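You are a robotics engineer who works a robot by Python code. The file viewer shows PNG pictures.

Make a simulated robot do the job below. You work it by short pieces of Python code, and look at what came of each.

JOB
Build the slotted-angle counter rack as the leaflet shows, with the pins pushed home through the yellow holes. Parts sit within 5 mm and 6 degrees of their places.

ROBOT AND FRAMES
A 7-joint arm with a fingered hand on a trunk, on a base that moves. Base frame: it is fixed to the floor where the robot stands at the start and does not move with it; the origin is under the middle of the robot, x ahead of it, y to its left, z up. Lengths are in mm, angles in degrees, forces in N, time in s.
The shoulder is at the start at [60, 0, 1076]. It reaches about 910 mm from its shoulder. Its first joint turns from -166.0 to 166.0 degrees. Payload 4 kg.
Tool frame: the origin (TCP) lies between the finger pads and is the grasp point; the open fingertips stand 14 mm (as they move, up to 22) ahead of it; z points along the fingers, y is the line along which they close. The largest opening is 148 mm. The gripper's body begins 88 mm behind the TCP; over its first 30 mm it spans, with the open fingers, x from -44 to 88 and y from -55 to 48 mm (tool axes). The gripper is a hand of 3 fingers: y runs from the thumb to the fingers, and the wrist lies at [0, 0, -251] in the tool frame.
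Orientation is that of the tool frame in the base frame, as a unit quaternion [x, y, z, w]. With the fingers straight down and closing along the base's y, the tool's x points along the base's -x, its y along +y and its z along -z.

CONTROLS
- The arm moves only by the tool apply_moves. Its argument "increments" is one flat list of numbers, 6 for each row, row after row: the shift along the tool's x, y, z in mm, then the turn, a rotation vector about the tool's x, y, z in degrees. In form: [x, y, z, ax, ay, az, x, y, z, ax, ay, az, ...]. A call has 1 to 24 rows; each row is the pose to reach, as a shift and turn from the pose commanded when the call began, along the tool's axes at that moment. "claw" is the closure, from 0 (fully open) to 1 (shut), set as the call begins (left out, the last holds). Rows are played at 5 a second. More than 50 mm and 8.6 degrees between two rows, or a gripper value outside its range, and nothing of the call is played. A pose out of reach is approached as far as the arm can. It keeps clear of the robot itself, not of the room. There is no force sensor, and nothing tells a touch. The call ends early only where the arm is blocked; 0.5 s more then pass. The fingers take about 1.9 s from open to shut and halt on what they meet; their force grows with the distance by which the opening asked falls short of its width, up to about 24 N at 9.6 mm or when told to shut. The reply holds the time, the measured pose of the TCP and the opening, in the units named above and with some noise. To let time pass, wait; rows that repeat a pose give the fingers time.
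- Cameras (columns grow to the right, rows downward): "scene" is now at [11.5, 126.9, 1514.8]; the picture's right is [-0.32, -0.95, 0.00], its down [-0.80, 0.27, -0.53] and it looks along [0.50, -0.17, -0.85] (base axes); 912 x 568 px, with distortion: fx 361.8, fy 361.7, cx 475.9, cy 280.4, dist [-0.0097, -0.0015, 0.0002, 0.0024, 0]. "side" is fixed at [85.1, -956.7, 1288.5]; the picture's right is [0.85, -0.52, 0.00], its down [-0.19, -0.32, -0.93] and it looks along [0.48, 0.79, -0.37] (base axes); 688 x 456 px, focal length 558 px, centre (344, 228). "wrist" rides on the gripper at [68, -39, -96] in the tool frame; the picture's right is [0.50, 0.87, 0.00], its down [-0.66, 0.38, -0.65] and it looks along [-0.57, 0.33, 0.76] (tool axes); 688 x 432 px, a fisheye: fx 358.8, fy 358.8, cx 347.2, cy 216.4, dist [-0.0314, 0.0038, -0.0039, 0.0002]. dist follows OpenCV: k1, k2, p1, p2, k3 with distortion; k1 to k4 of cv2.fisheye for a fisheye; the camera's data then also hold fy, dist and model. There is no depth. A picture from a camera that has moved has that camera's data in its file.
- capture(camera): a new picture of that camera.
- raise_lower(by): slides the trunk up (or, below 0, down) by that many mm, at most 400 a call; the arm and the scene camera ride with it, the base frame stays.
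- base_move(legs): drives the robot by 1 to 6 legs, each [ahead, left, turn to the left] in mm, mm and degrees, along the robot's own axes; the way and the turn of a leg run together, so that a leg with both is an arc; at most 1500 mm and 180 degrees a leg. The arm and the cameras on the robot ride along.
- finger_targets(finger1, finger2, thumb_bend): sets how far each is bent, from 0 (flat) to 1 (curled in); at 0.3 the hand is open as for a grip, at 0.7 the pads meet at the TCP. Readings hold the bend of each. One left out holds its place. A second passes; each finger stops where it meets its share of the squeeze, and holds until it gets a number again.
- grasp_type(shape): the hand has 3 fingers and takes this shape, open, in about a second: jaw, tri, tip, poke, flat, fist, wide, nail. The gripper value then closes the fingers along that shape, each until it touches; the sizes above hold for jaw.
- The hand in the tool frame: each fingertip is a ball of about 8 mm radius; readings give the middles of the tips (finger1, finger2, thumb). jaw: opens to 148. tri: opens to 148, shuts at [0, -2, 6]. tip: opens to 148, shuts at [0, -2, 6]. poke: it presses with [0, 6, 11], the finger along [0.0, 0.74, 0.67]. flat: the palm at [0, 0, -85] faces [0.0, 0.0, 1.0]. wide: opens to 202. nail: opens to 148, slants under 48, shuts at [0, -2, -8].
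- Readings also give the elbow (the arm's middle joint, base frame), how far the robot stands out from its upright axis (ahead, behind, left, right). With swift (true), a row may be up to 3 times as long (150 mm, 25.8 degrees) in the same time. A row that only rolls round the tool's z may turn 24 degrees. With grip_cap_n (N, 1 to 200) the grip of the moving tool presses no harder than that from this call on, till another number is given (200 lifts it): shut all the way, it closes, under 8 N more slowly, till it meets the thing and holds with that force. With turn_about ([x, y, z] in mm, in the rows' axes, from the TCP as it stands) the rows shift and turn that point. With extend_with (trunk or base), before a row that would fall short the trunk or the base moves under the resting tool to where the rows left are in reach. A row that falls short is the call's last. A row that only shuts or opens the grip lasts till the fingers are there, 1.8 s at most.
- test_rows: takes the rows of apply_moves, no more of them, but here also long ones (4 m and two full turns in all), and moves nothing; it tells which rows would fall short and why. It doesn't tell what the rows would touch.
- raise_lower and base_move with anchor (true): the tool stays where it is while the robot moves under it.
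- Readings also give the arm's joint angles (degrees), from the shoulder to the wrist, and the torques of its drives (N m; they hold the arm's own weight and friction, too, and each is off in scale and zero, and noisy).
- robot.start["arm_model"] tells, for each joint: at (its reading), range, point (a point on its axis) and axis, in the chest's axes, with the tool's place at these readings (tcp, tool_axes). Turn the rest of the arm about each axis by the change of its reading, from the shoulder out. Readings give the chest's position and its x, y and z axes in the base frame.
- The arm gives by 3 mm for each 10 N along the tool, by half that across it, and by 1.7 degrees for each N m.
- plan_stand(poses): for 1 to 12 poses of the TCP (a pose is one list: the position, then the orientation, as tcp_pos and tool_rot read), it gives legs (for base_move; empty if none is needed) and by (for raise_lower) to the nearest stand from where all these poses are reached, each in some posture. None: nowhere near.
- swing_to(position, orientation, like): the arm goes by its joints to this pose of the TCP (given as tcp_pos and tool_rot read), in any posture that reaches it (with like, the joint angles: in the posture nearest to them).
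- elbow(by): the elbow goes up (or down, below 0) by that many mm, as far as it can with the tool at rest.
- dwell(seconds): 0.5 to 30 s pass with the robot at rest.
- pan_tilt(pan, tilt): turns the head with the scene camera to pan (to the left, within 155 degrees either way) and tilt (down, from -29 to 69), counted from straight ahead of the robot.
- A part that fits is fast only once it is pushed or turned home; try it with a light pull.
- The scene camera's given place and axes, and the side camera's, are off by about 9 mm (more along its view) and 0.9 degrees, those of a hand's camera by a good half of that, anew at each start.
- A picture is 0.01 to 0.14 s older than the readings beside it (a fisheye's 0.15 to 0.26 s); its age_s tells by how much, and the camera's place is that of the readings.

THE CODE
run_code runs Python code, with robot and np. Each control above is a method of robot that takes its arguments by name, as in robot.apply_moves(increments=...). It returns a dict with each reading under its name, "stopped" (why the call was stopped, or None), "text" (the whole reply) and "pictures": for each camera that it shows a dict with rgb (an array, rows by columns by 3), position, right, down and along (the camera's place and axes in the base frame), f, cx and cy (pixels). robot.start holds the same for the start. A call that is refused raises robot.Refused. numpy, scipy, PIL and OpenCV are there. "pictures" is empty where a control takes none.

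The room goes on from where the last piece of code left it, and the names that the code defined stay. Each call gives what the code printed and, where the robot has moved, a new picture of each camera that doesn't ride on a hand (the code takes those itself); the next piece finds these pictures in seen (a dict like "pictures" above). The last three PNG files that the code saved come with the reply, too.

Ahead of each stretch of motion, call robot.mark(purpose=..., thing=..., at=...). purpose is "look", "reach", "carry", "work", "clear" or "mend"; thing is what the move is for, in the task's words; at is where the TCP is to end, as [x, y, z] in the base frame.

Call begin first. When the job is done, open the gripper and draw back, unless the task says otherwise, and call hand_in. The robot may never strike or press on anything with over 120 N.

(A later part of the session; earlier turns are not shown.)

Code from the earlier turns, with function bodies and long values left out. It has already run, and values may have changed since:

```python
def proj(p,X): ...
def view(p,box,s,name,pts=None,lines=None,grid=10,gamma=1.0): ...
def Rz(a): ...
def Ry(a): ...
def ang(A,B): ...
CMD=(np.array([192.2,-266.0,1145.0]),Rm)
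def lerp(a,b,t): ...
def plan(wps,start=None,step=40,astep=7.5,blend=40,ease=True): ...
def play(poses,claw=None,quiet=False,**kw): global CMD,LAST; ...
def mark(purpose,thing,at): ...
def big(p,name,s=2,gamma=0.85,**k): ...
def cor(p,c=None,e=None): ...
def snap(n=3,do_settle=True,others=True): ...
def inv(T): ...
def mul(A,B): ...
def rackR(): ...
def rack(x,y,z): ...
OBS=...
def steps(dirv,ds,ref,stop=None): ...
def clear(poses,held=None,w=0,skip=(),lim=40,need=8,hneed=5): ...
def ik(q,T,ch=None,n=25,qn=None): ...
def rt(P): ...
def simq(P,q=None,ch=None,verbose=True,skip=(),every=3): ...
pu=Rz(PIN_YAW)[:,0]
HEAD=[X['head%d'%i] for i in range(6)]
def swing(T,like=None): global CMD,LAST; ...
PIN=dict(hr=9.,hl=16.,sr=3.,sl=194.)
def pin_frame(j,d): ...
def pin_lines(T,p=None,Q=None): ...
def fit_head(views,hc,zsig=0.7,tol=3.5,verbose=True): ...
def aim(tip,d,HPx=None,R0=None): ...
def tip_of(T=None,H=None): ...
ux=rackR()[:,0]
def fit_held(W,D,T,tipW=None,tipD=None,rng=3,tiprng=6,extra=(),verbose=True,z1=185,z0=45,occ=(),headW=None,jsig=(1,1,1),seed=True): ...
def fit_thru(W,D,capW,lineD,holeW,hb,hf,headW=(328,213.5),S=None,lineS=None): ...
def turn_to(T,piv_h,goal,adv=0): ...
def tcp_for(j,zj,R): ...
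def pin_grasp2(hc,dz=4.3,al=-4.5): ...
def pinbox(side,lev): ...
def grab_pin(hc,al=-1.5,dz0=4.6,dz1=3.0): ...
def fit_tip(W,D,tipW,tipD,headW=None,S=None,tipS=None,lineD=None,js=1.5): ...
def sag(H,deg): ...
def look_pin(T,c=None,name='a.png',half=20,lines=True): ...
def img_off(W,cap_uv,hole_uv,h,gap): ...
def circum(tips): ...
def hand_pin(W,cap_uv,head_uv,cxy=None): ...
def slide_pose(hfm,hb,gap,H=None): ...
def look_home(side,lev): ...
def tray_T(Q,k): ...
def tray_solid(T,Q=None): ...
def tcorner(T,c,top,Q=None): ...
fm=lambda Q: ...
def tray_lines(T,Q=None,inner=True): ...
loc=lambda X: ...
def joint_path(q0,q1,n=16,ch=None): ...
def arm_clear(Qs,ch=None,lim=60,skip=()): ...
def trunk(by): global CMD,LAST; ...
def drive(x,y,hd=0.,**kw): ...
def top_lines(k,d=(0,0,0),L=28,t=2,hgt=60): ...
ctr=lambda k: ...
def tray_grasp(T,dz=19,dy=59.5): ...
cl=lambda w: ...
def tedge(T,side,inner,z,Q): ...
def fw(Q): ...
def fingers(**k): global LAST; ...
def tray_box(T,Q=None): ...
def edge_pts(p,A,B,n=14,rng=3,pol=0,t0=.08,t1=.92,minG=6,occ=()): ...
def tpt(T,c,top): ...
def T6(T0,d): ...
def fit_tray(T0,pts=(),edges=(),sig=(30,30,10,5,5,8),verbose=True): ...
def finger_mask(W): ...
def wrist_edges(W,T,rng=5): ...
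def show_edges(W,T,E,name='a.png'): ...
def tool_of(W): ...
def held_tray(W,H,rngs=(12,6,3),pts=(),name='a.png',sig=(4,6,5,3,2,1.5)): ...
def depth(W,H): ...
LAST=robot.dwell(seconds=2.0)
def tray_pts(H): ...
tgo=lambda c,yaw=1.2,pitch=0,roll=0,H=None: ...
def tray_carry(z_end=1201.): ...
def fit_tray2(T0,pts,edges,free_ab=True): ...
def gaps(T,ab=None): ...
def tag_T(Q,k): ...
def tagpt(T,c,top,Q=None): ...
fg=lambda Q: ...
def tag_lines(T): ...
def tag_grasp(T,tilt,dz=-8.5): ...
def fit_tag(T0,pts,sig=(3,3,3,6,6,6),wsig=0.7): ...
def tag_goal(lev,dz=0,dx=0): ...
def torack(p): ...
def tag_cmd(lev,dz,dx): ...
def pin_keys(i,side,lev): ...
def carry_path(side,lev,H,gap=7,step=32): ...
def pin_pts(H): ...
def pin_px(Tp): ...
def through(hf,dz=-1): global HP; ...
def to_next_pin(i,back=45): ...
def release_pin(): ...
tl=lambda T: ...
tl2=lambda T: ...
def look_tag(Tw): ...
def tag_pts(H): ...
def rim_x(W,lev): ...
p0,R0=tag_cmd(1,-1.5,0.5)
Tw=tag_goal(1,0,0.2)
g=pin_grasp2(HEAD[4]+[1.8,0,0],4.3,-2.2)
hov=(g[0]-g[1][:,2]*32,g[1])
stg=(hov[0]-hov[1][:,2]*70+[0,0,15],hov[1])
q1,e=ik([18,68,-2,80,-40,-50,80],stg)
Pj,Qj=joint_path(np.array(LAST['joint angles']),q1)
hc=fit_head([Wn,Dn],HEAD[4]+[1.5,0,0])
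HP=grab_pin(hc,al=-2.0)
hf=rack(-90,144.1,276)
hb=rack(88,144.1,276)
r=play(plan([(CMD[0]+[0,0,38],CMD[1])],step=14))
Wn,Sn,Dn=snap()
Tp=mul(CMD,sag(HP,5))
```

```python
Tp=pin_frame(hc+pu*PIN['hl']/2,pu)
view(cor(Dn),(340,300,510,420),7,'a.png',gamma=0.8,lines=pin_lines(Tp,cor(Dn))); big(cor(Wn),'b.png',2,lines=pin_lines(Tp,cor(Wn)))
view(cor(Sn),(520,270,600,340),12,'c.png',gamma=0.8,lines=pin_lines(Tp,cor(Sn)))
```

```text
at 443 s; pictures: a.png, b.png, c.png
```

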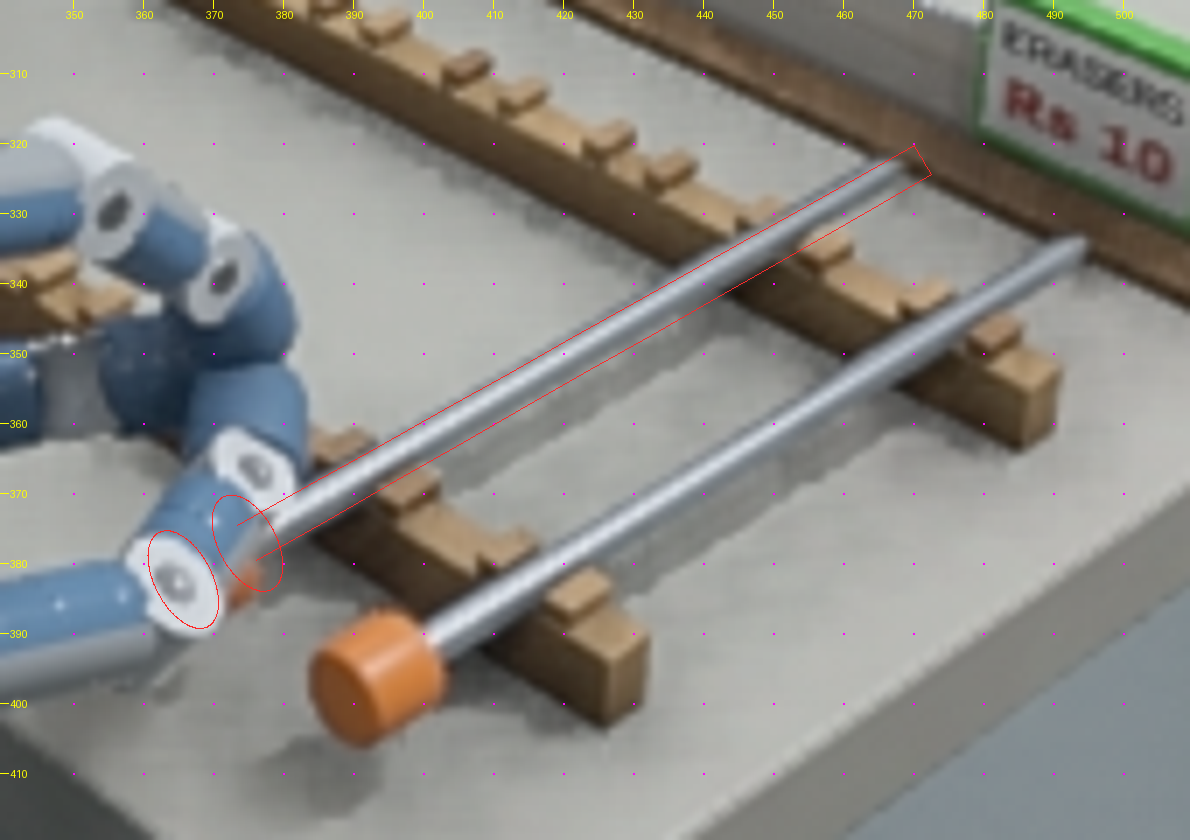

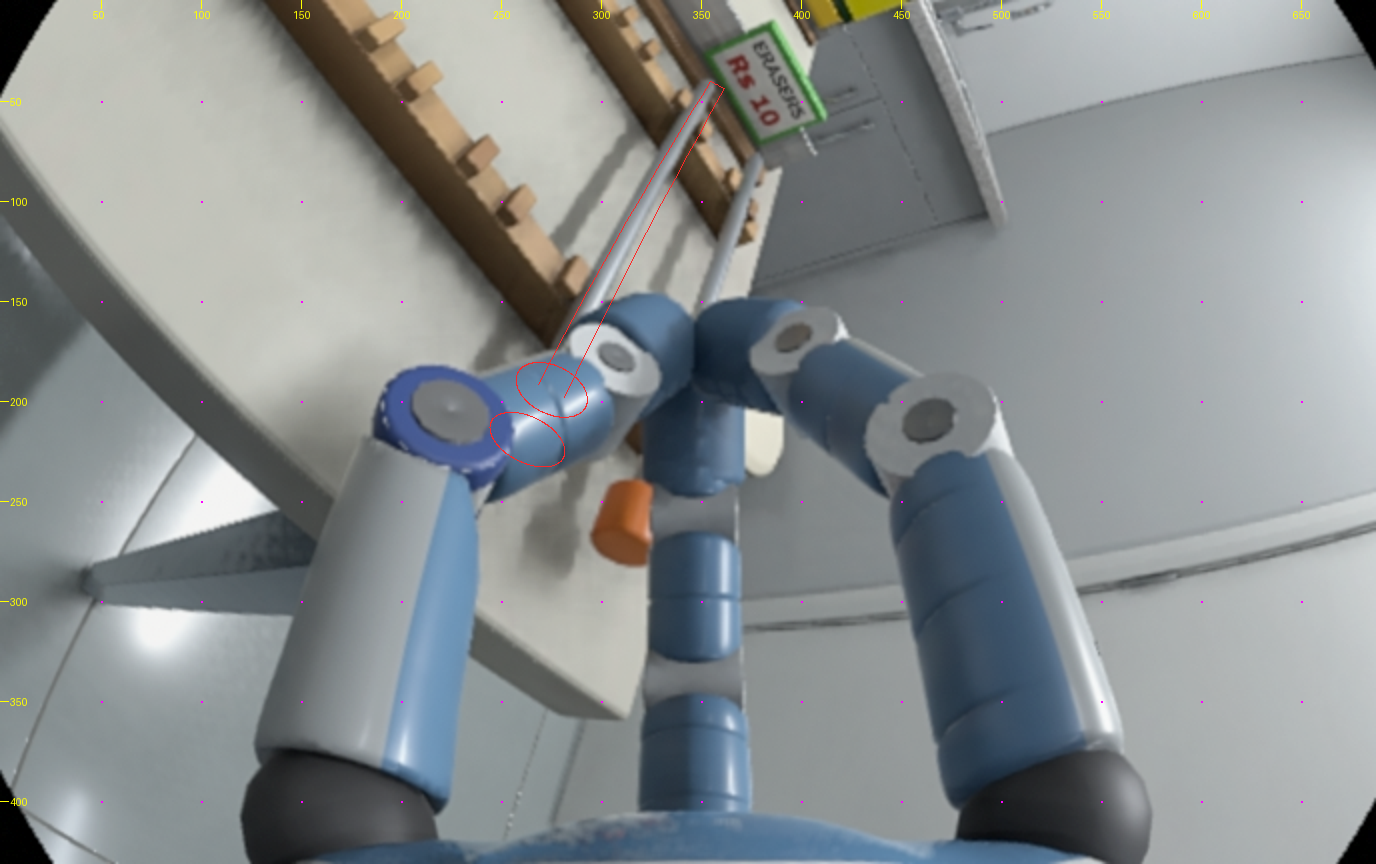

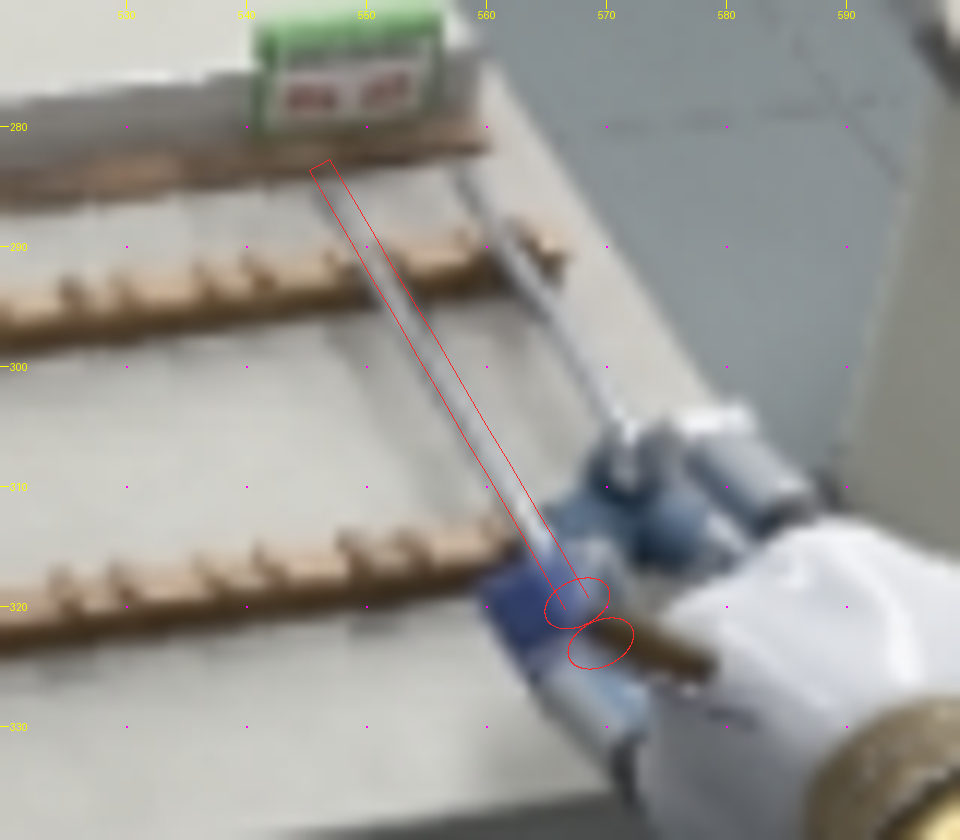

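```python
g=pin_grasp2(hc-pu*2,4.3,-2.2); hov=(g[0]-g[1][:,2]*32,g[1])
mark('mend','pin',g[0]); r=play(plan([(hov[0]+[-3,0,22],hov[1],18),hov],step=22),claw=cl(22))
Wn,Sn,Dn=snap()
hc=fit_head([Wn,Dn],hc-pu*2); print(hc-HEAD[4])
Tp=pin_frame(hc+pu*PIN['hl']/2,pu); look_pin(Tp,c=hc,half=30)
def grab_pin(hc,al=-1.3,dz0=4.2,dz1=1.0,why='reach'):
    g=pin_grasp2(hc,dz0,al); mark(why,'pin',g[0]); r=play(plan([g],step=13),quiet=True); print('err',np.array(r['tcp_pos'])-g[0])
    g2=(g[0]+[0,0,dz1-dz0],g[1]); r=play([g2],claw=cl(19),quiet=True); print('err',np.array(r['tcp_pos'])-g2[0],r['fingertips'])
    r=play([g2],claw=1); print(circum(np.array(r['fingertips']))); return mul(inv(g2),pin_frame(hc+pu*PIN['hl']/2,pu))
```

```text
t 444.4 stopped None tcp [ 365.2 -498.3  883.7] err [ 1.17 -1.    0.12] rot err [ 0.09  0.14 -0.2 ] w 21.5 
  q [20.5, 77.0, -0.2, 66.9, -44.2, -46.0, 85.4] tq [-0.47, -20.6, 0.14, -5.4, 0.33, -0.88, -0.04] 
  tips [[15.8, 9.8, 6.2], [-16.9, 9.0, 5.7], [0.0, -19.0, 5.5]] elbow [-78.9, -458.9, 1190.5] chest [-451.8, -339.2, 1149.1]
snap: cam-cmd [ 0.23 -1.19  0.75] read-cmd [ 1.07 -1.    0.32] rot [-0.08, 0.08, -0.19]
n 61 rms 0.78
   c [400.82, -489.96, 868.73] +- [0.33, 0.15, 0.21]
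[-1.76  0.91 -1.05]
at 445 s; pictures: scene, side, a.png
```

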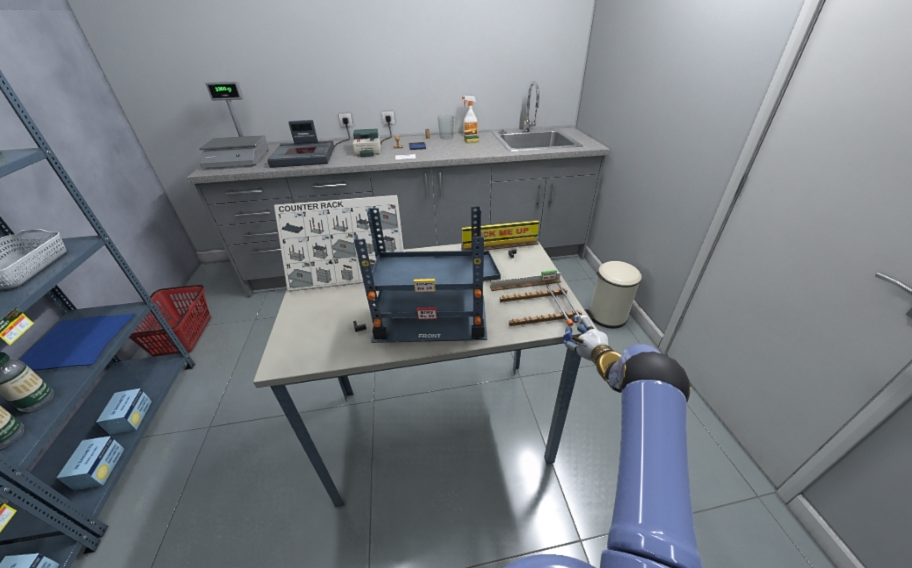

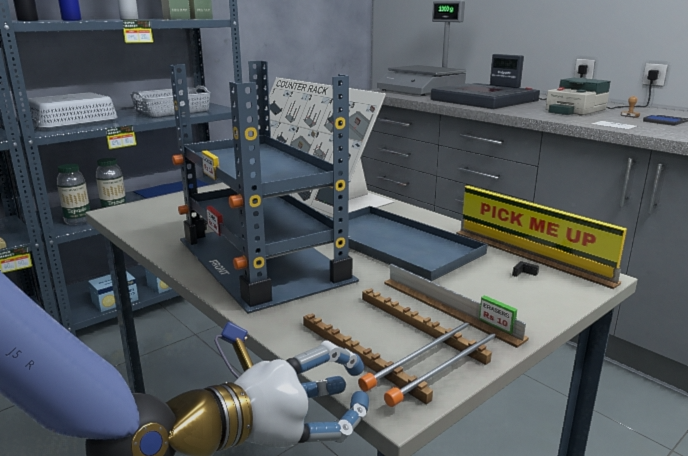

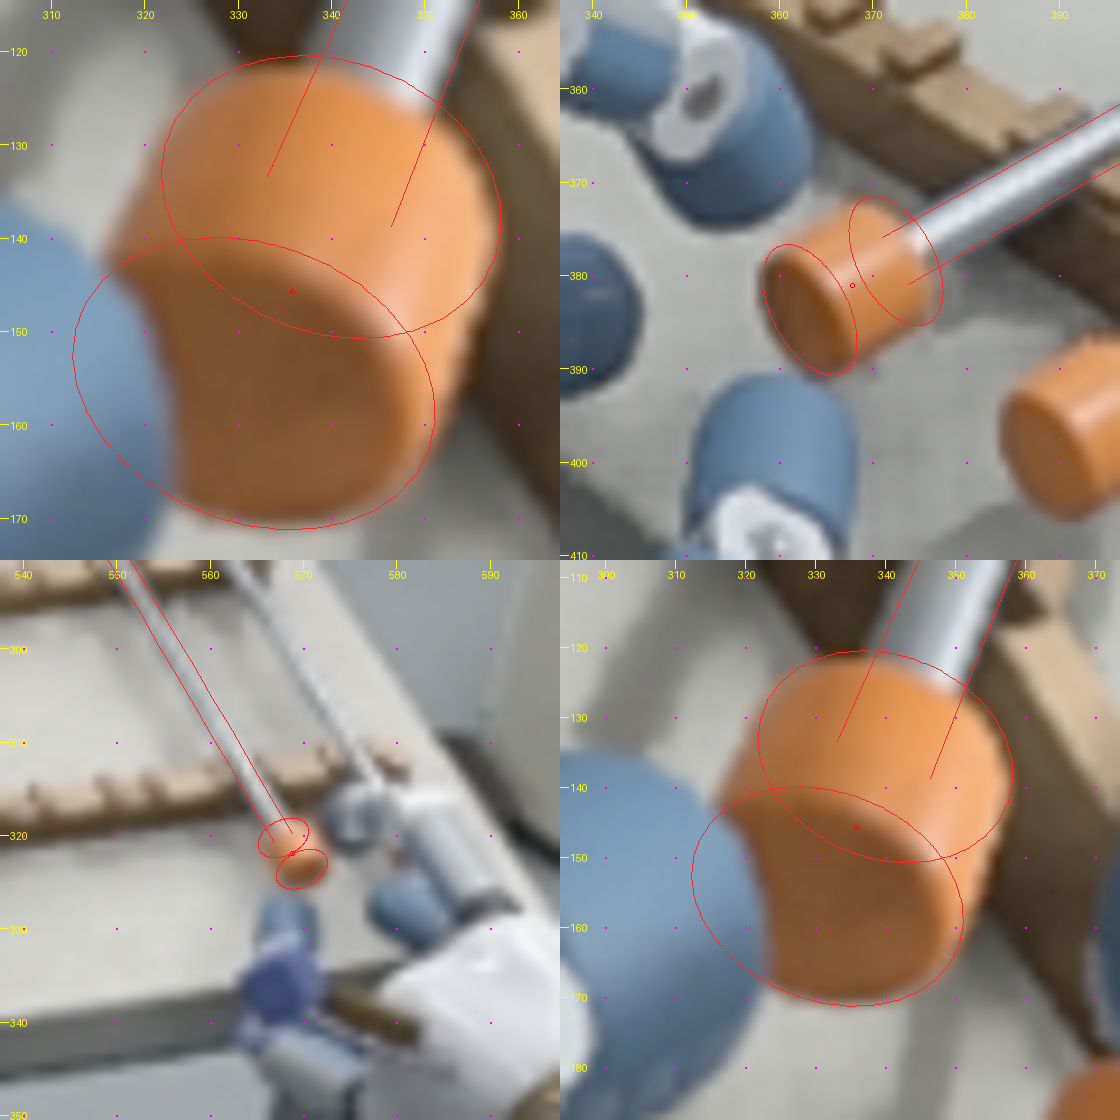

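```python
def grab_pin(hc,al=-1.3,dz0=4.2,dz1=1.0,why='reach'):
    g=pin_grasp2(hc,dz0,al); mark(why,'pin',g[0]); r=play(plan([g],step=13),quiet=True); print('err',np.array(r['tcp_pos'])-g[0])
    g2=(g[0]+[0,0,dz1-dz0],g[1]); r=play([g2],claw=cl(18.3),quiet=True); print('err',np.array(r['tcp_pos'])-g2[0],r['fingertips'])
    r=play([g2],claw=1); print(circum(np.array(r['fingertips']))); return mul(inv(g2),pin_frame(hc+pu*PIN['hl']/2,pu))
HP=grab_pin(hc+[0,0,0.3],why='mend'); cc,rr=circum(np.array(LAST['fingertips']))
assert np.linalg.norm(cc)<4.5 and LAST['gripper_width']>10
mark('carry','pin',hf-ux*215)
r=play(plan([(CMD[0]+[0,0,38],CMD[1])],step=12)); print(circum(np.array(LAST['fingertips'])))
Wn,Sn,Dn=snap(); Tp=mul(CMD,sag(HP,5)); look_pin(Tp); pin_px(Tp)
```

```text
err [ 1.36 -0.56  0.32]
err [0.96 0.74 1.02] [[13.3, 7.4, 4.8], [-14.1, 8.7, 6.3], [-0.5, -16.2, 5.3]]
t 447.7 stopped None tcp [ 395.  -490.3  872.3] err [1.16 0.94 0.72] rot err [ 0.01  0.11 -0.27] w 14.8 
  q [19.1, 83.0, 0.4, 55.2, -46.8, -41.0, 90.0] tq [-0.07, -20.37, -0.03, -6.01, 0.26, -0.7, 0.05] 
  tips [[10.8, 6.1, 5.1], [-12.6, 8.5, 5.4], [0.4, -15.0, 6.1]] elbow [-71.8, -453.0, 1152.7] chest [-451.9, -339.2, 1149.1]
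(array([-1.73, -0.83]), np.float64(14.32493496708291))
t 449.1 stopped None tcp [ 395.1 -492.1  909.9] err [ 1.26 -0.86  0.32] rot err [-0.09  0.2  -0.19] w 15.2 
  q [19.4, 77.0, 0.5, 60.3, -47.8, -40.3, 90.9] tq [-0.35, -21.42, 0.37, -6.54, 0.3, -0.95, 0.04] 
  tips [[10.0, 5.6, 4.5], [-12.2, 9.3, 4.6], [0.1, -14.3, 5.2]] elbow [-76.8, -452.8, 1187.7] chest [-451.9, -339.3, 1149.1]
(array([-2.45, -0.62]), np.float64(13.91354826062428))
snap: cam-cmd [ 0.18 -2.69  1.44] read-cmd [ 1.36 -0.86  0.12] rot [-0.0, 0.1, -0.32]
capW [[379.97  33.1 ]] tipD [[470.39 311.1 ]] headW [[339.48 198.41]] holeW [[ 247.24 -287.03]] holeD [[175.82 105.2 ]]
at 450 s; pictures: scene, side, a.png
```

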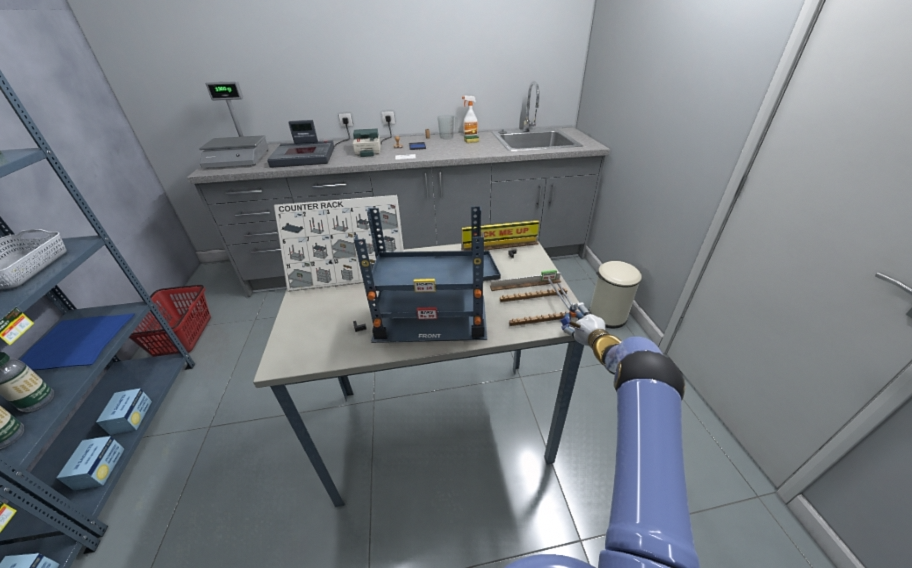

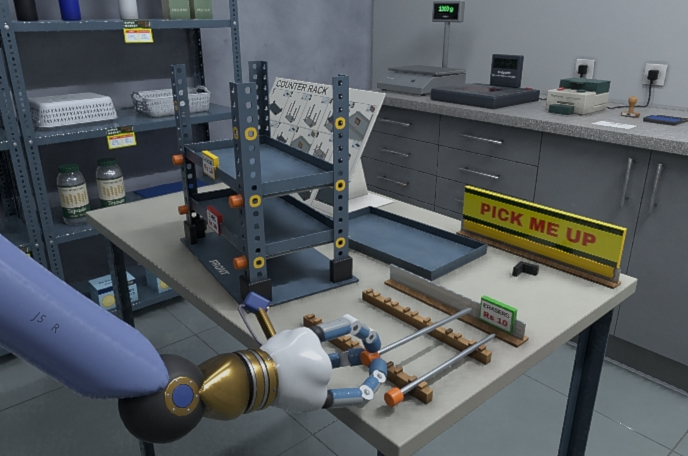

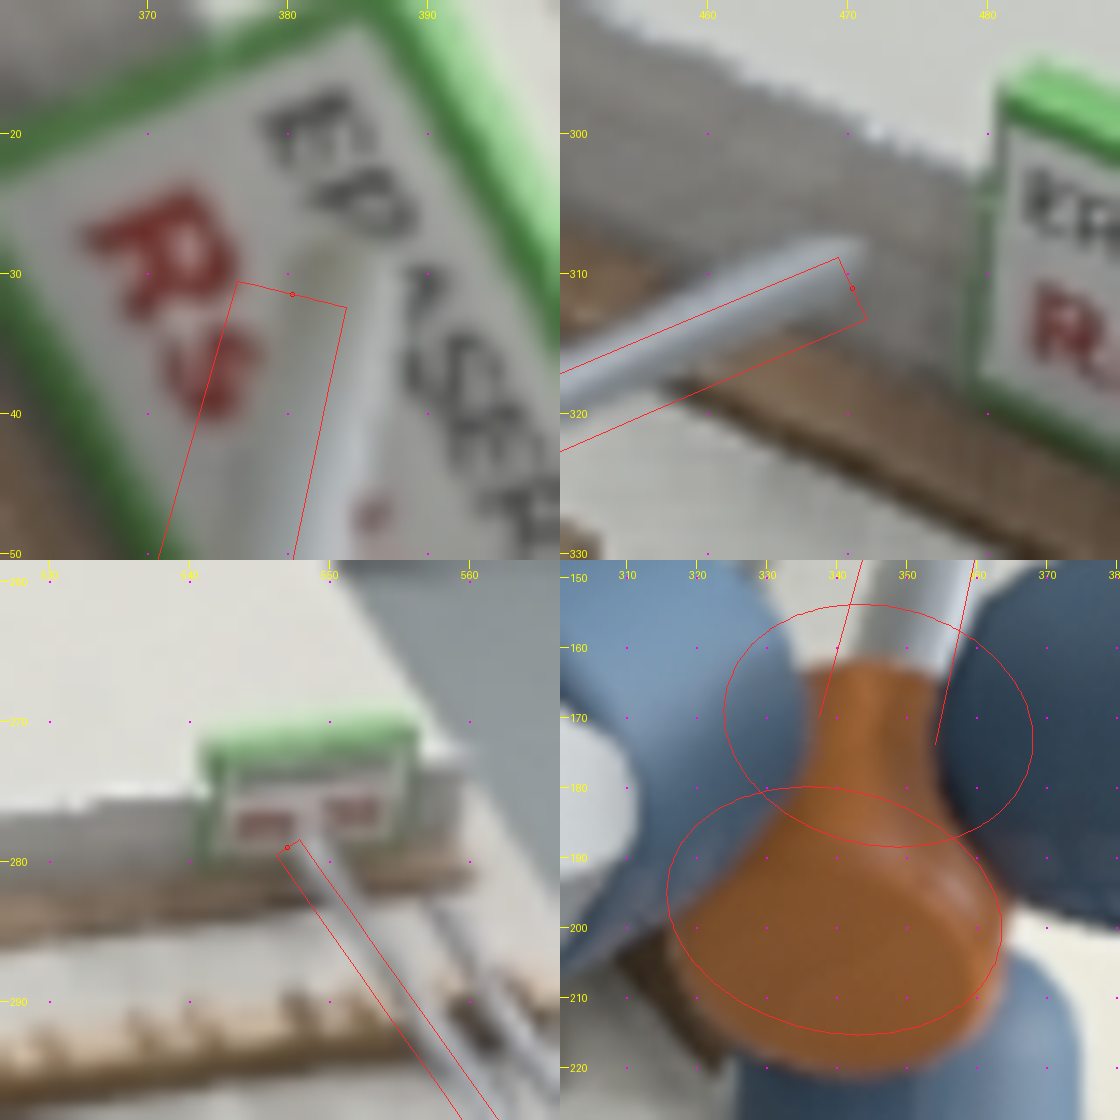

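```python
T=fit_tip(Wn,Dn,(383.2,31.5),(471,307.8),(339.8,205),js=2.5); HP=mul(inv(CMD),T); HS=sag(HP,5.5)
W0=(CMD[0]+[-12,3,42],CMD[1]); W1=aim([415,-345,1020],Rz(7)@[1,0,0],HS); W2=aim([326,-265,1070],Rz(3)@[1,0,0],HS); W3=aim([322,-130,1092],ux,HS); W4=aim(hf-ux*38,ux,HS); G=aim(hf-ux*7,ux,HS)
P=plan([(*W0,35),(*W1,60),(*W2,35),(*W3,50),(*W4,24),G],step=36)
clear(P[1:],held=pin_pts(HS),w=16,hneed=4); Qs=simq(P+[aim(hf+ux*196,ux,HS)],every=5); rt(P)
```

```text
n 11 rms 0.68
   j [-1.98, 2.76, 0.04] +- [0.86, 0.86, 1.02]
   a [-3.43, -0.86] +- [0.24, 0.34]
  res [1.1, -0.4, -0.6, 1.3, 0.0, -0.3]
pin junction [ 408.98 -491.27  905.05] dir [11.21, -3.43] tip [ 599.42 -453.53  893.42] in hand [-1.83  2.13 15.55]
23 rows; clearances {('postFR', 'held'): (35, 11.5), ('postFL', 'held'): (7, 22.0)}
0 [ 19  74   1  64 -47 -41  90] err 0.0 elbow [ -78. -453. 1208.]
5 [ 15  51   3 111 -24 -63  66] err 0.0 elbow [-118. -415. 1334.]
10 [  4  35  11 141   2 -80  54] err 0.0 elbow [-169. -351. 1404.]
15 [-16  33  26 133  38 -80  39] err 0.0 elbow [-192. -267. 1413.]
20 [-33  43  32 106  55 -81  19] err 0.0 elbow [-189. -189. 1375.]
24 [-33  71  28  41  55 -51 -11] err 0.0 elbow [-123. -149. 1226.]
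forearm clearance {} max q4 144
every row is in reach
at 450 s; pictures: scene, side
```

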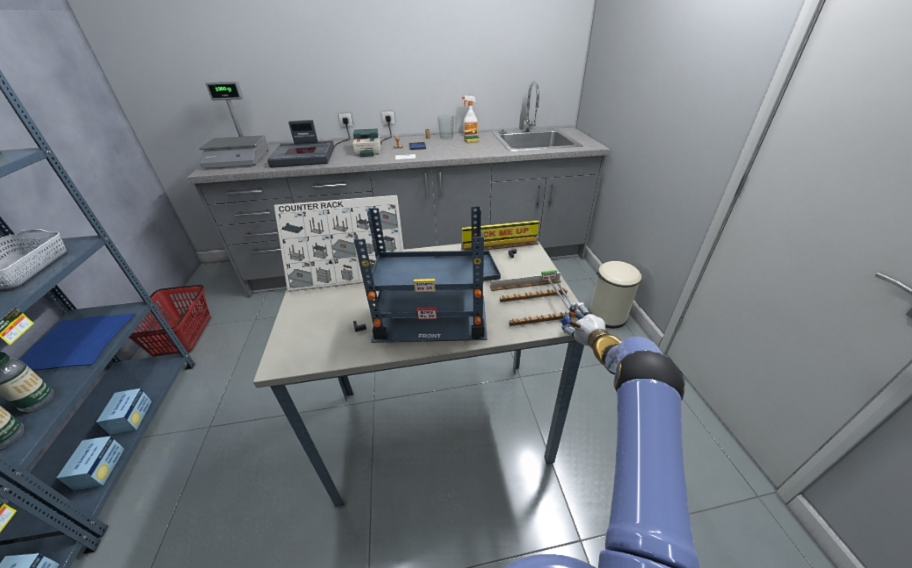

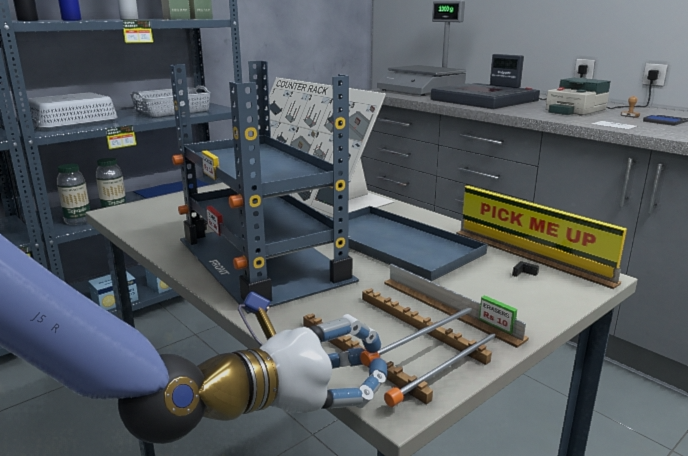

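```python
mark('carry','pin',P[-1][0]); r=play(P); HP=HS; print(circum(np.array(LAST['fingertips'])))
Wn,Sn,Dn=snap(); Tp=mul(CMD,HP); look_pin(Tp,half=24); pin_px(Tp)
```

```text
t 454.8 stopped None tcp [ 136.4   85.7 1126.6] err [ 0.07  1.22 -2.48] rot err [-0.07  0.09  0.09] w 14.9 
  q [-36.1, 48.1, 30.1, 93.4, 55.8, -77.2, 12.8] tq [-0.07, -17.98, 2.18, -5.62, -0.97, -0.73, 0.05] 
  tips [[9.1, 6.0, 5.3], [-12.2, 9.3, 4.6], [0.1, -14.3, 5.2]] elbow [-180.4, -165.8, 1351.9] chest [-452.3, -338.5, 1152.1]
(array([-2.87, -0.84]), np.float64(13.78256591363669))
snap: cam-cmd [ 0.31 -0.51 -1.23] read-cmd [-0.13  1.02 -2.18] rot [-0.19, 0.01, 0.28]
capW [[366.9   42.07]] tipD [[172.01 105.53]] headW [[345.83 204.85]] holeW [[367.38  38.37]] holeD [[175.82 105.2 ]]
at 455 s; pictures: scene, side, a.png
```

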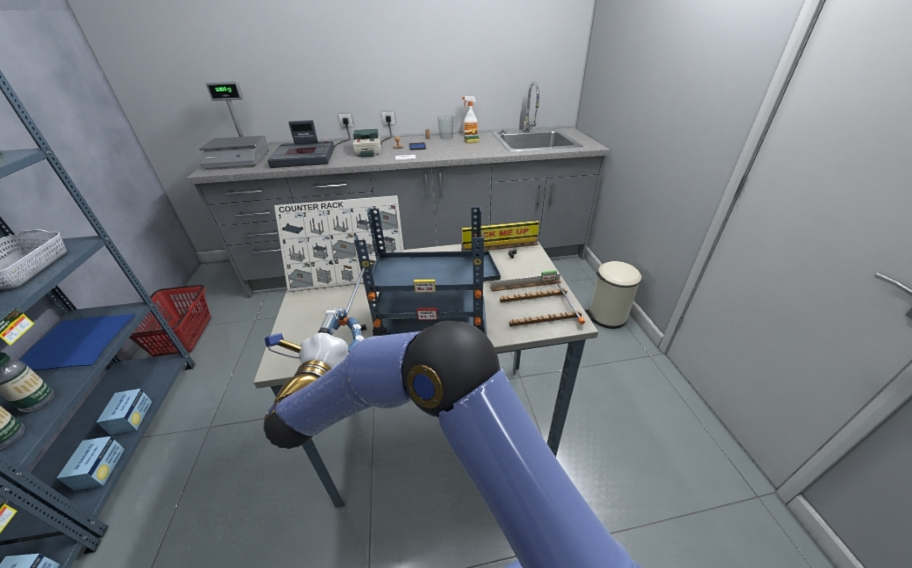

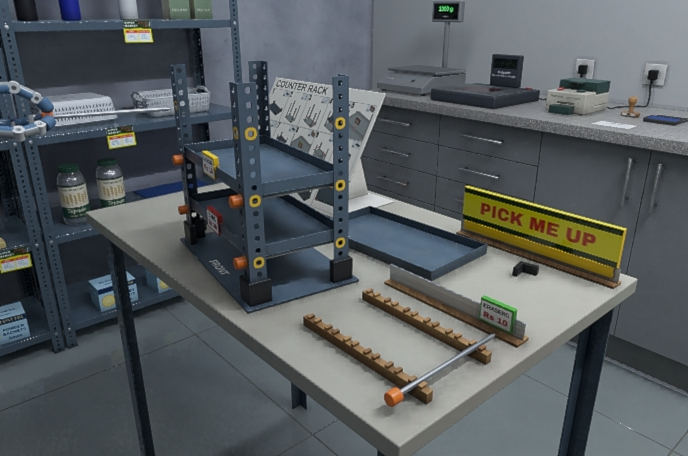

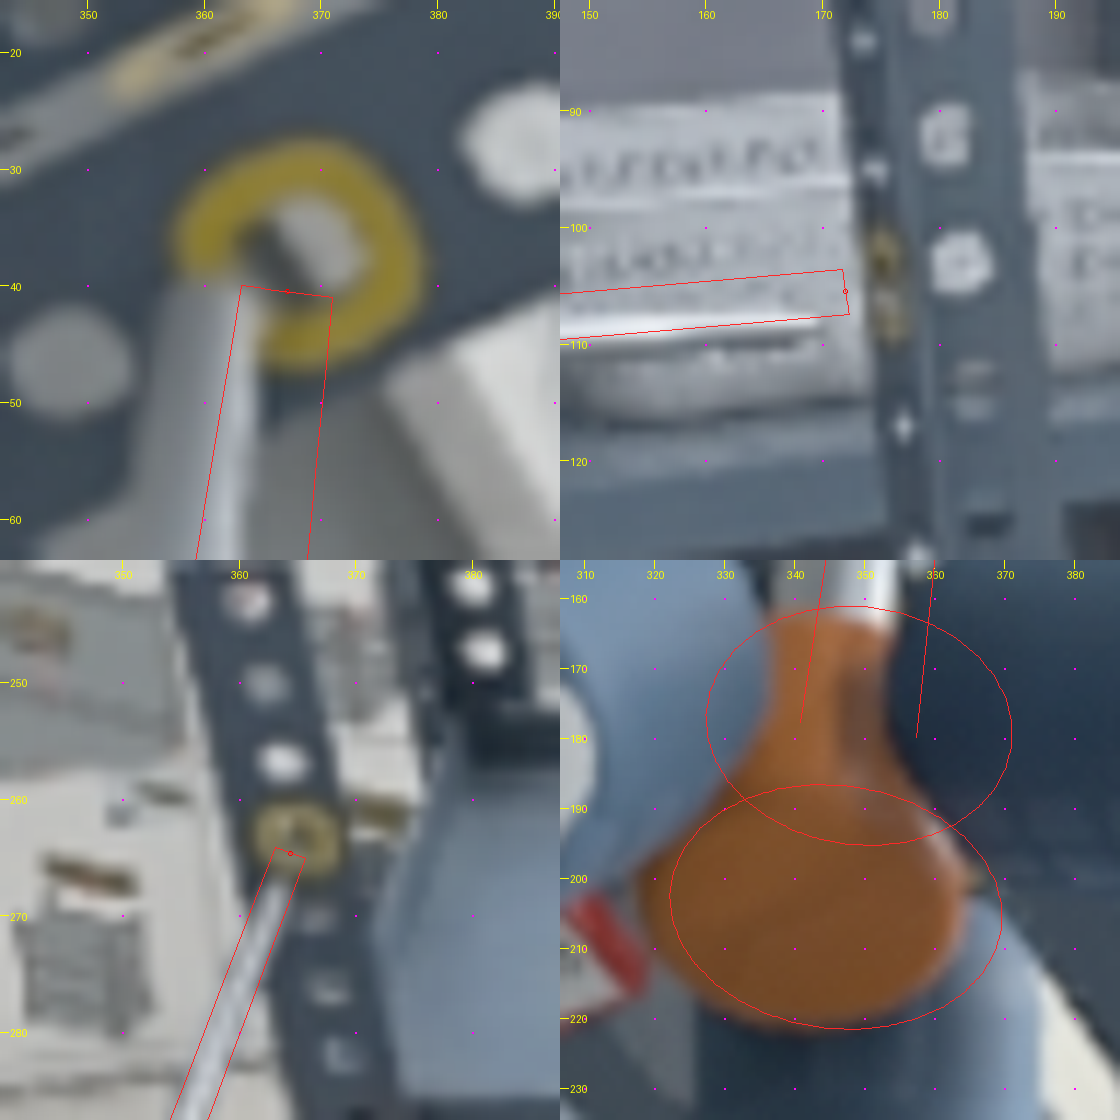

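```python
T=fit_tip(Wn,Dn,(361,42.5),(170.9,108.6),(340.5,204.3),js=2)
tip=T[0]+T[1][:,2]*194.5; gap=-(tip-hf)@ux
off=img_off(Wn,(361,42.5),(368.1,37.2),hf,gap); print('img off',off,'abs off',tip-hf,gap)
HP=mul(inv(CMD),T)
G=aim(tip-off+ux*(gap-2.8)+[0,0,1.3],Ry(0.3)@ux); print(G[0]-CMD[0]); r=play([lerp(CMD,G,.5),G])
Wn,Sn,Dn=snap(); Tp=mul(CMD,HP); look_pin(Tp,half=18,lines=False); pin_px(Tp)
```

```text
n 11 rms 0.56
   j [-1.18, -2.05, -1.33] +- [0.55, 0.67, 0.79]
   a [-1.1, -0.07] +- [0.22, 0.28]
  res [-0.5, 0.3, 0.6, -1.0, 0.2, 0.1]
pin junction [ 150.41   83.85 1124.96] dir [1.27, -1.1] tip [ 344.83   88.17 1121.24] in hand [-2.62 -0.67 14.44]
img off [-0.03  1.61 -5.5 ] abs off [-8.42  2.12 -4.9 ] 8.369099100775298
[ 5.51 -1.23  3.91]
t 456.2 stopped None tcp [ 142.1   84.4 1132.1] err [ 0.26  1.14 -0.89] rot err [-0.16  0.23 -0.08] w 15.1 
  q [-36.0, 48.2, 29.7, 92.5, 55.4, -77.0, 12.4] tq [-0.69, -17.23, 2.11, -5.98, -0.93, -0.78, -0.02] 
  tips [[9.1, 6.0, 5.3], [-12.2, 9.3, 4.6], [0.1, -14.3, 5.2]] elbow [-179.3, -166.7, 1350.9] chest [-452.5, -338.4, 1152.1]
snap: cam-cmd [-0.47  1.5  -1.15] read-cmd [ 0.16  1.24 -0.89] rot [-0.18, 0.3, 0.01]
capW [[360.93  42.4 ]] tipD [[174.07 104.23]] headW [[340.69 205.49]] holeW [[359.74  41.53]] holeD [[175.82 105.2 ]]
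at 457 s; pictures: scene, side, a.png
```

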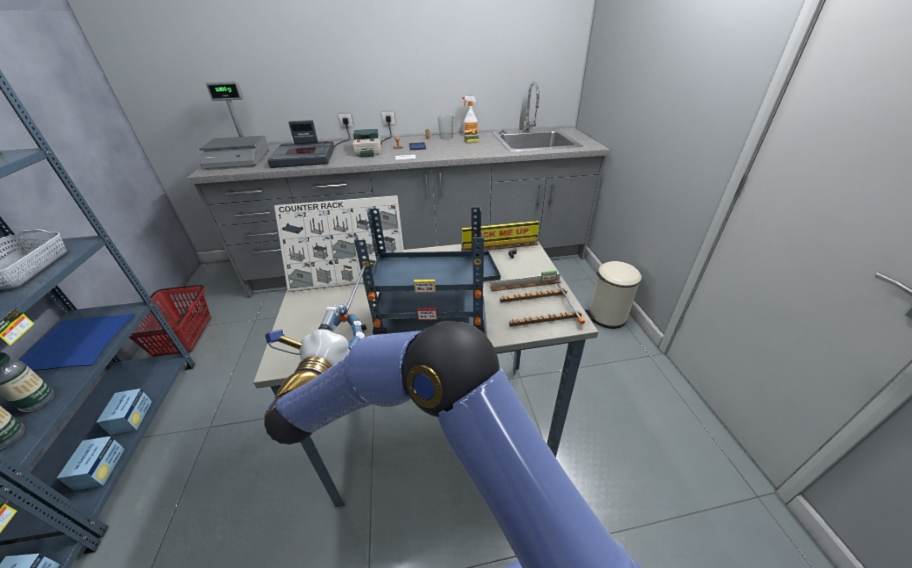

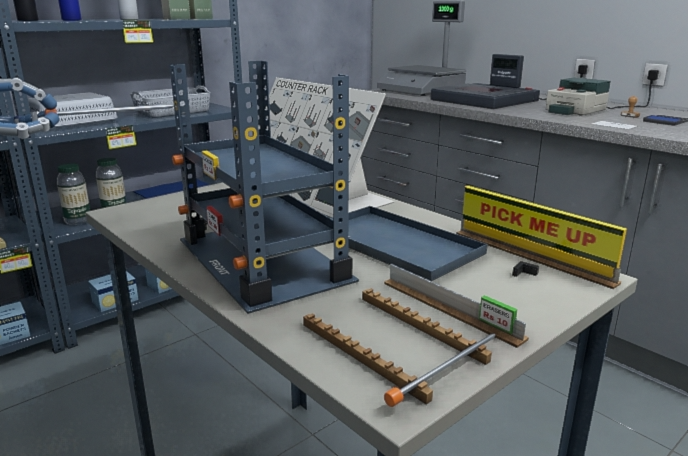

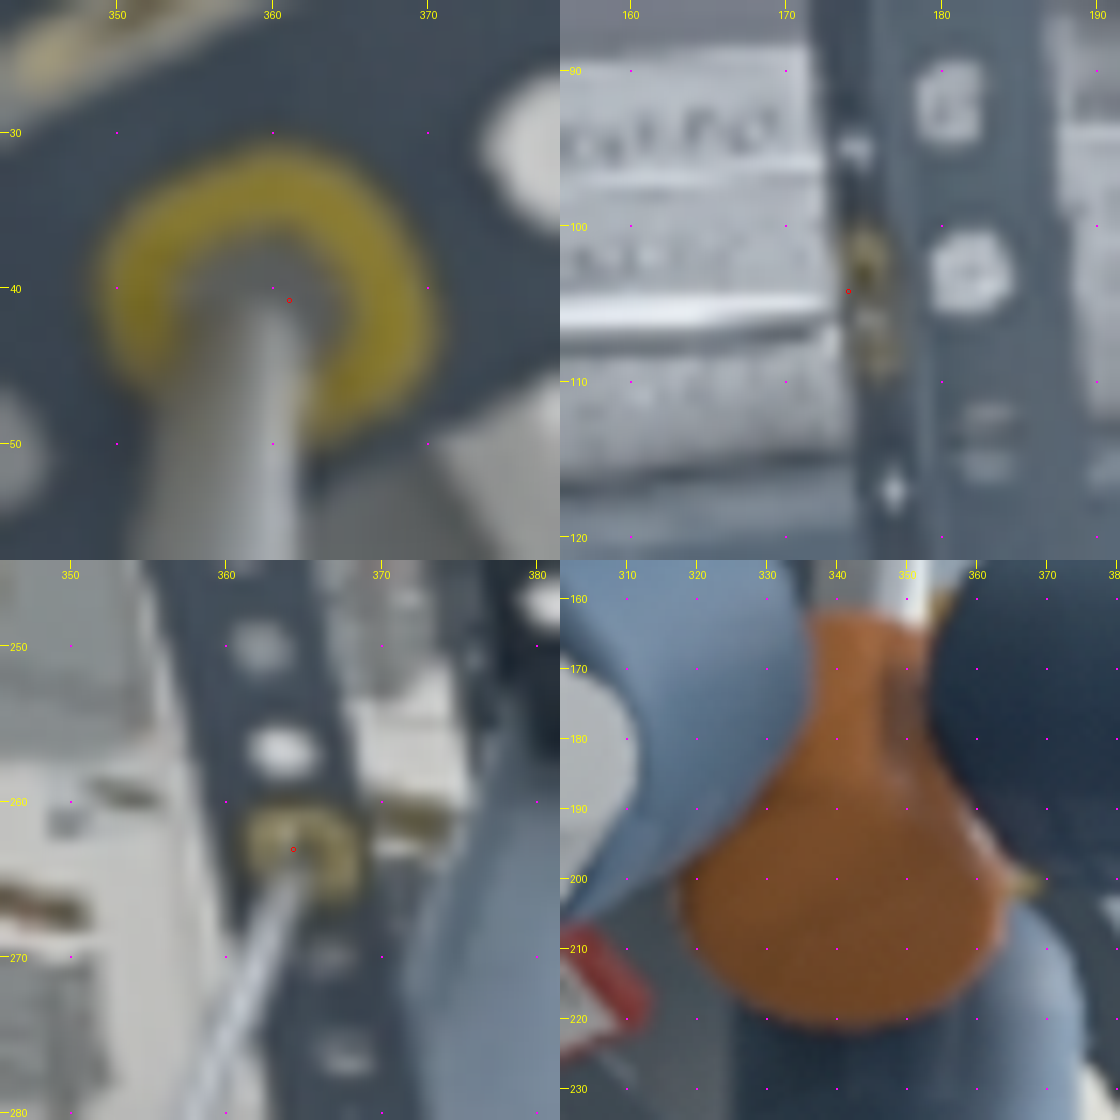

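```python
off=img_off(Wn,(358.3,44.3),(359.8,41),hf,3); print(off)
mark('work','pin',CMD[0]+ux*197); REF=LAST
play([(CMD[0]-off+[0,0,0.5]+ux*3.5,CMD[1])],quiet=True)
F=steps(ux,[5,14],REF,stop=3)
if -(F@ux)<3:
    through(hf,-0.8)
    G=slide_pose(hf+[0,0,0.6],hb+[0,0,0.5],6); print(G[0]-CMD[0],ang(G[1],CMD[1]))
    P=plan([G],step=22); r=play(P)
Wn,Sn,Dn=snap(); Tp=mul(CMD,HP); look_pin(Tp,c=hb,half=18,lines=False); pin_px(Tp); print('hbW',proj(cor(Wn),hb),'hbD',proj(cor(Dn),hb))
view(cor(Dn),(175,80,280,125),11,'c.png',gamma=0.7,lines=pin_lines(pin_frame(hf,ux),cor(Dn)))
```

```text
[ 0.   -0.18 -1.18]
cmd 5.0 moved 4.6 F [ 0.26 -0.15 -0.01] t 457.9
cmd 14.0 moved 14.2 F [-1.37 -0.41 -0.11] t 458.6
dir [0.92, -1.72] j [ 173.47   83.16 1130.75]
[157.16   2.35  -5.55] 1.934542394035854
t 460.8 stopped None tcp [ 316.8   84.9 1128.1] err [ 0.32 -1.26 -1.02] rot err [ 0.    0.1  -0.15] w 14.6 
  q [-33.0, 67.0, 24.4, 52.4, 51.1, -55.6, -1.4] tq [-0.24, -21.5, 1.35, -6.48, -0.82, -0.44, 0.02] 
  tips [[9.1, 6.0, 5.3], [-12.4, 8.0, 5.5], [0.1, -14.3, 5.2]] elbow [-129.0, -153.3, 1250.7] chest [-452.4, -338.5, 1152.1]
snap: cam-cmd [-0.6  -0.87 -0.66] read-cmd [ 0.02 -1.26 -1.02] rot [-0.01, 0.09, -0.29]
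capW [[354.91  44.12]] tipD [[262.09  97.66]] headW [[339.62 202.74]] holeW [[345.63 146.43]] holeD [[175.82 105.2 ]]
hbW [[355.04  40.94]] hbD [[264.86  97.52]]
at 461 s; pictures: scene, side, a.png, c.png
```

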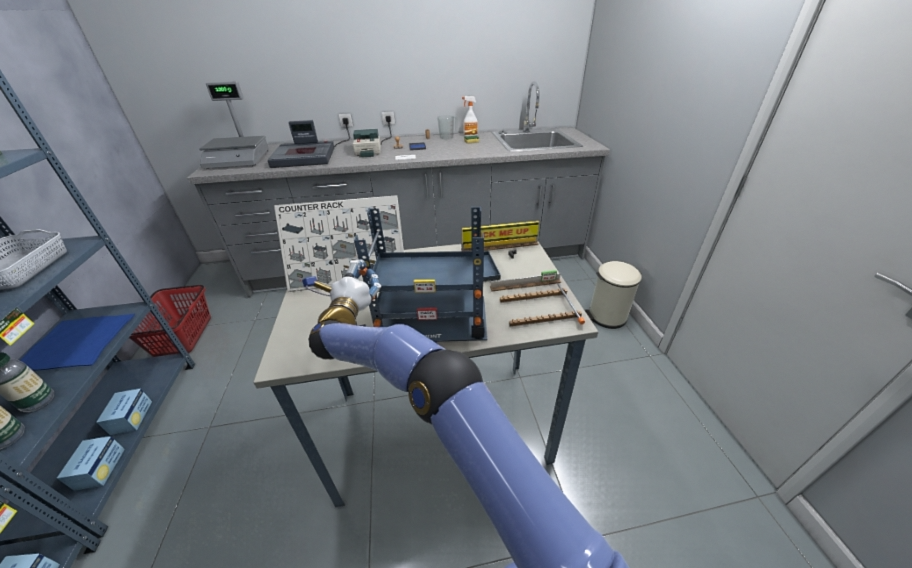

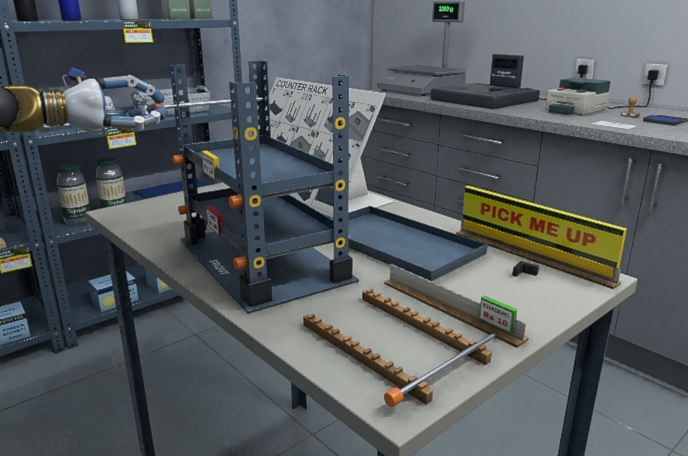

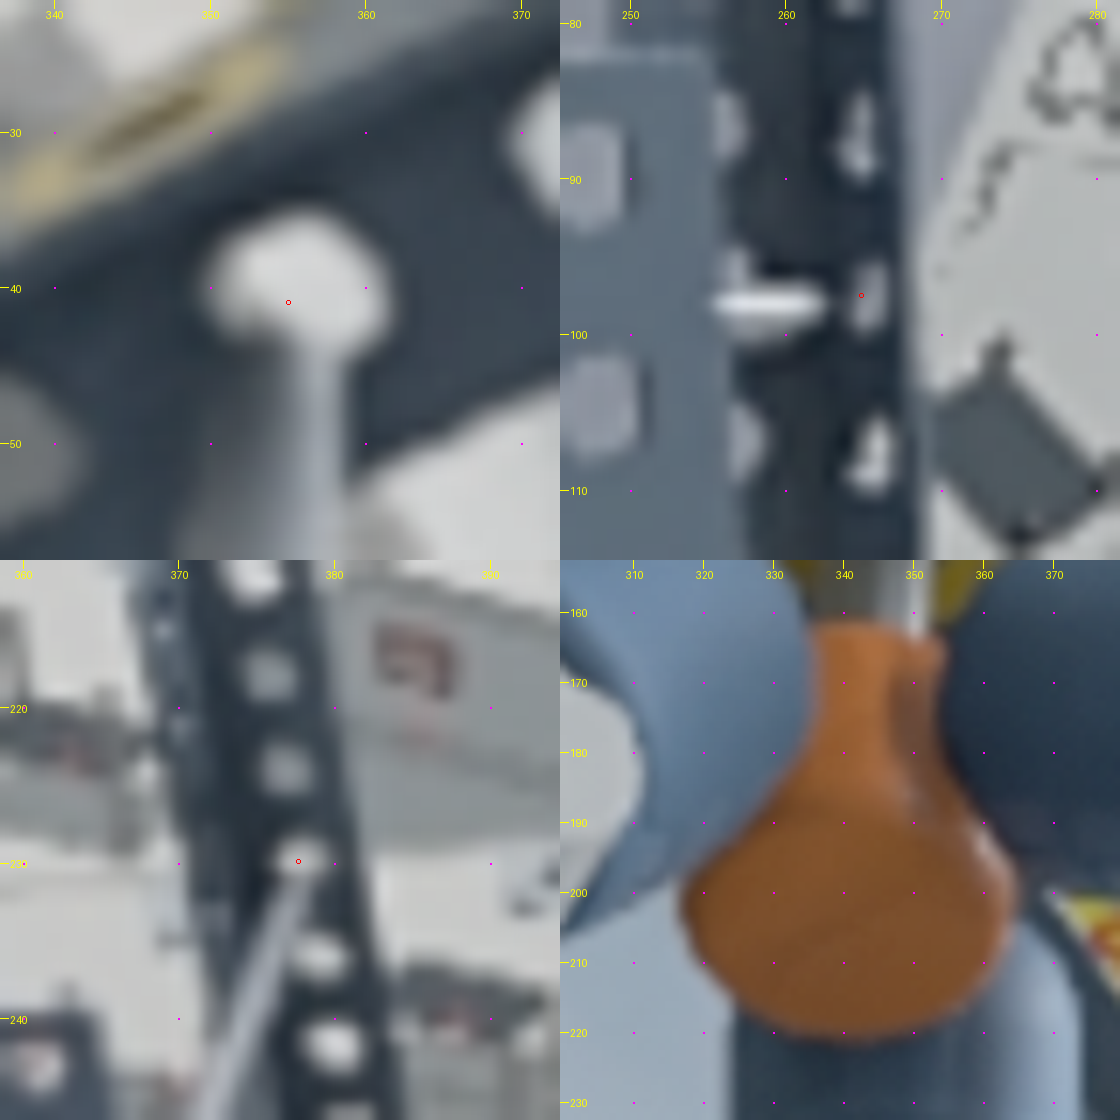

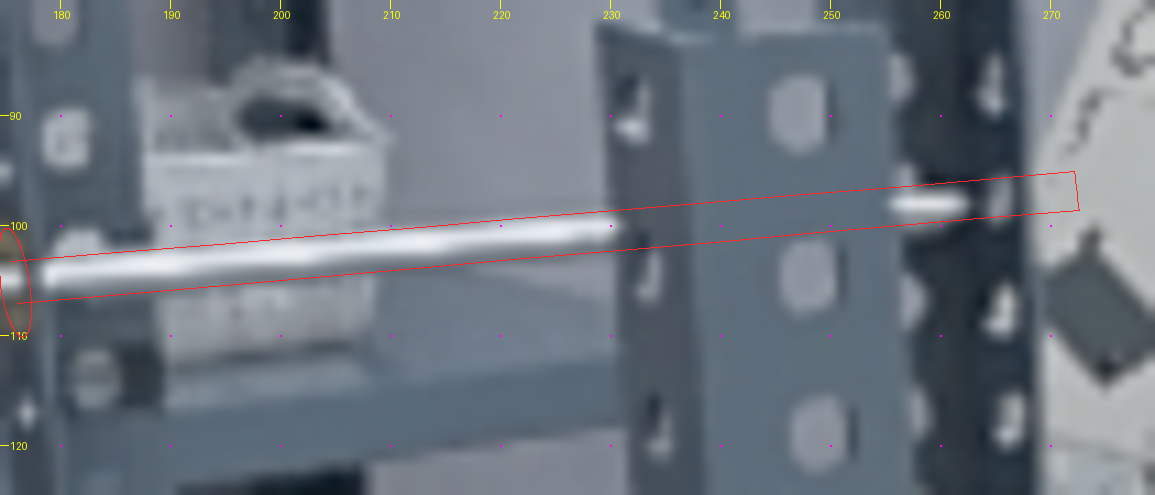

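```python
T=fit_tip(Wn,Dn,(354.2,46),(262.6,98.2),(340.5,203.8),js=1.5)
tip=T[0]+T[1][:,2]*194.5; HP=mul(inv(CMD),T); gap=-(tip-hb)@ux
off=img_off(Wn,(354.2,46),(355.6,40.4),hb,gap); print(off,gap,tip-hb)
G=turn_to(T,hf,tip-off+[0,0,0.9],adv=gap-2.5); print(G[0]-CMD[0],ang(G[1],CMD[1]))
REF=LAST; r=play([G],quiet=True); togo=(hf-mul(CMD,HP)[0])@ux; print('to go',togo)
steps(ux,[4,9,togo-4,togo-0.5,togo+1.2],REF,stop=3)
Wn,Sn,Dn=snap(do_settle=False); look_home(1,2)
```

```text
n 11 rms 0.22
   j [-0.11, 0.67, 0.11] +- [0.5, 0.64, 0.77]
   a [-0.34, 0.18] +- [0.21, 0.27]
  res [0.2, -0.1, -0.3, 0.4, -0.0, -0.1]
pin junction [ 330.87   84.91 1125.56] dir [1.02, -0.15] tip [ 525.34   88.36 1125.06] in hand [-3.04 -0.14 14.56]
[ 0.03 -1.48 -1.95] 5.89380882456595 [-5.87 -1.42 -1.08]
[ 3.33 -0.23 -0.56] 1.0674797145627792
to go 18.996412517089052
cmd 4.0 moved 5.3 F [-0.28  0.08 -0.21] t 462.6
cmd 9.0 moved 9.4 F [-0.09  0.15 -0.83] t 463.2
cmd 15.0 moved 15.0 F [-0.76 -0.3  -0.35] t 463.9
cmd 18.5 moved 18.2 F [-0.98 -0.2  -0.66] t 464.4
cmd 20.2 moved 20.3 F [-1.24 -0.35 -0.83] t 464.9
snap: cam-cmd [-1.31 -0.55 -0.33] read-cmd [0.09 0.35 0.44] rot [-0.11, 0.14, -0.25]
at 465 s; pictures: scene, side, a.png
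```

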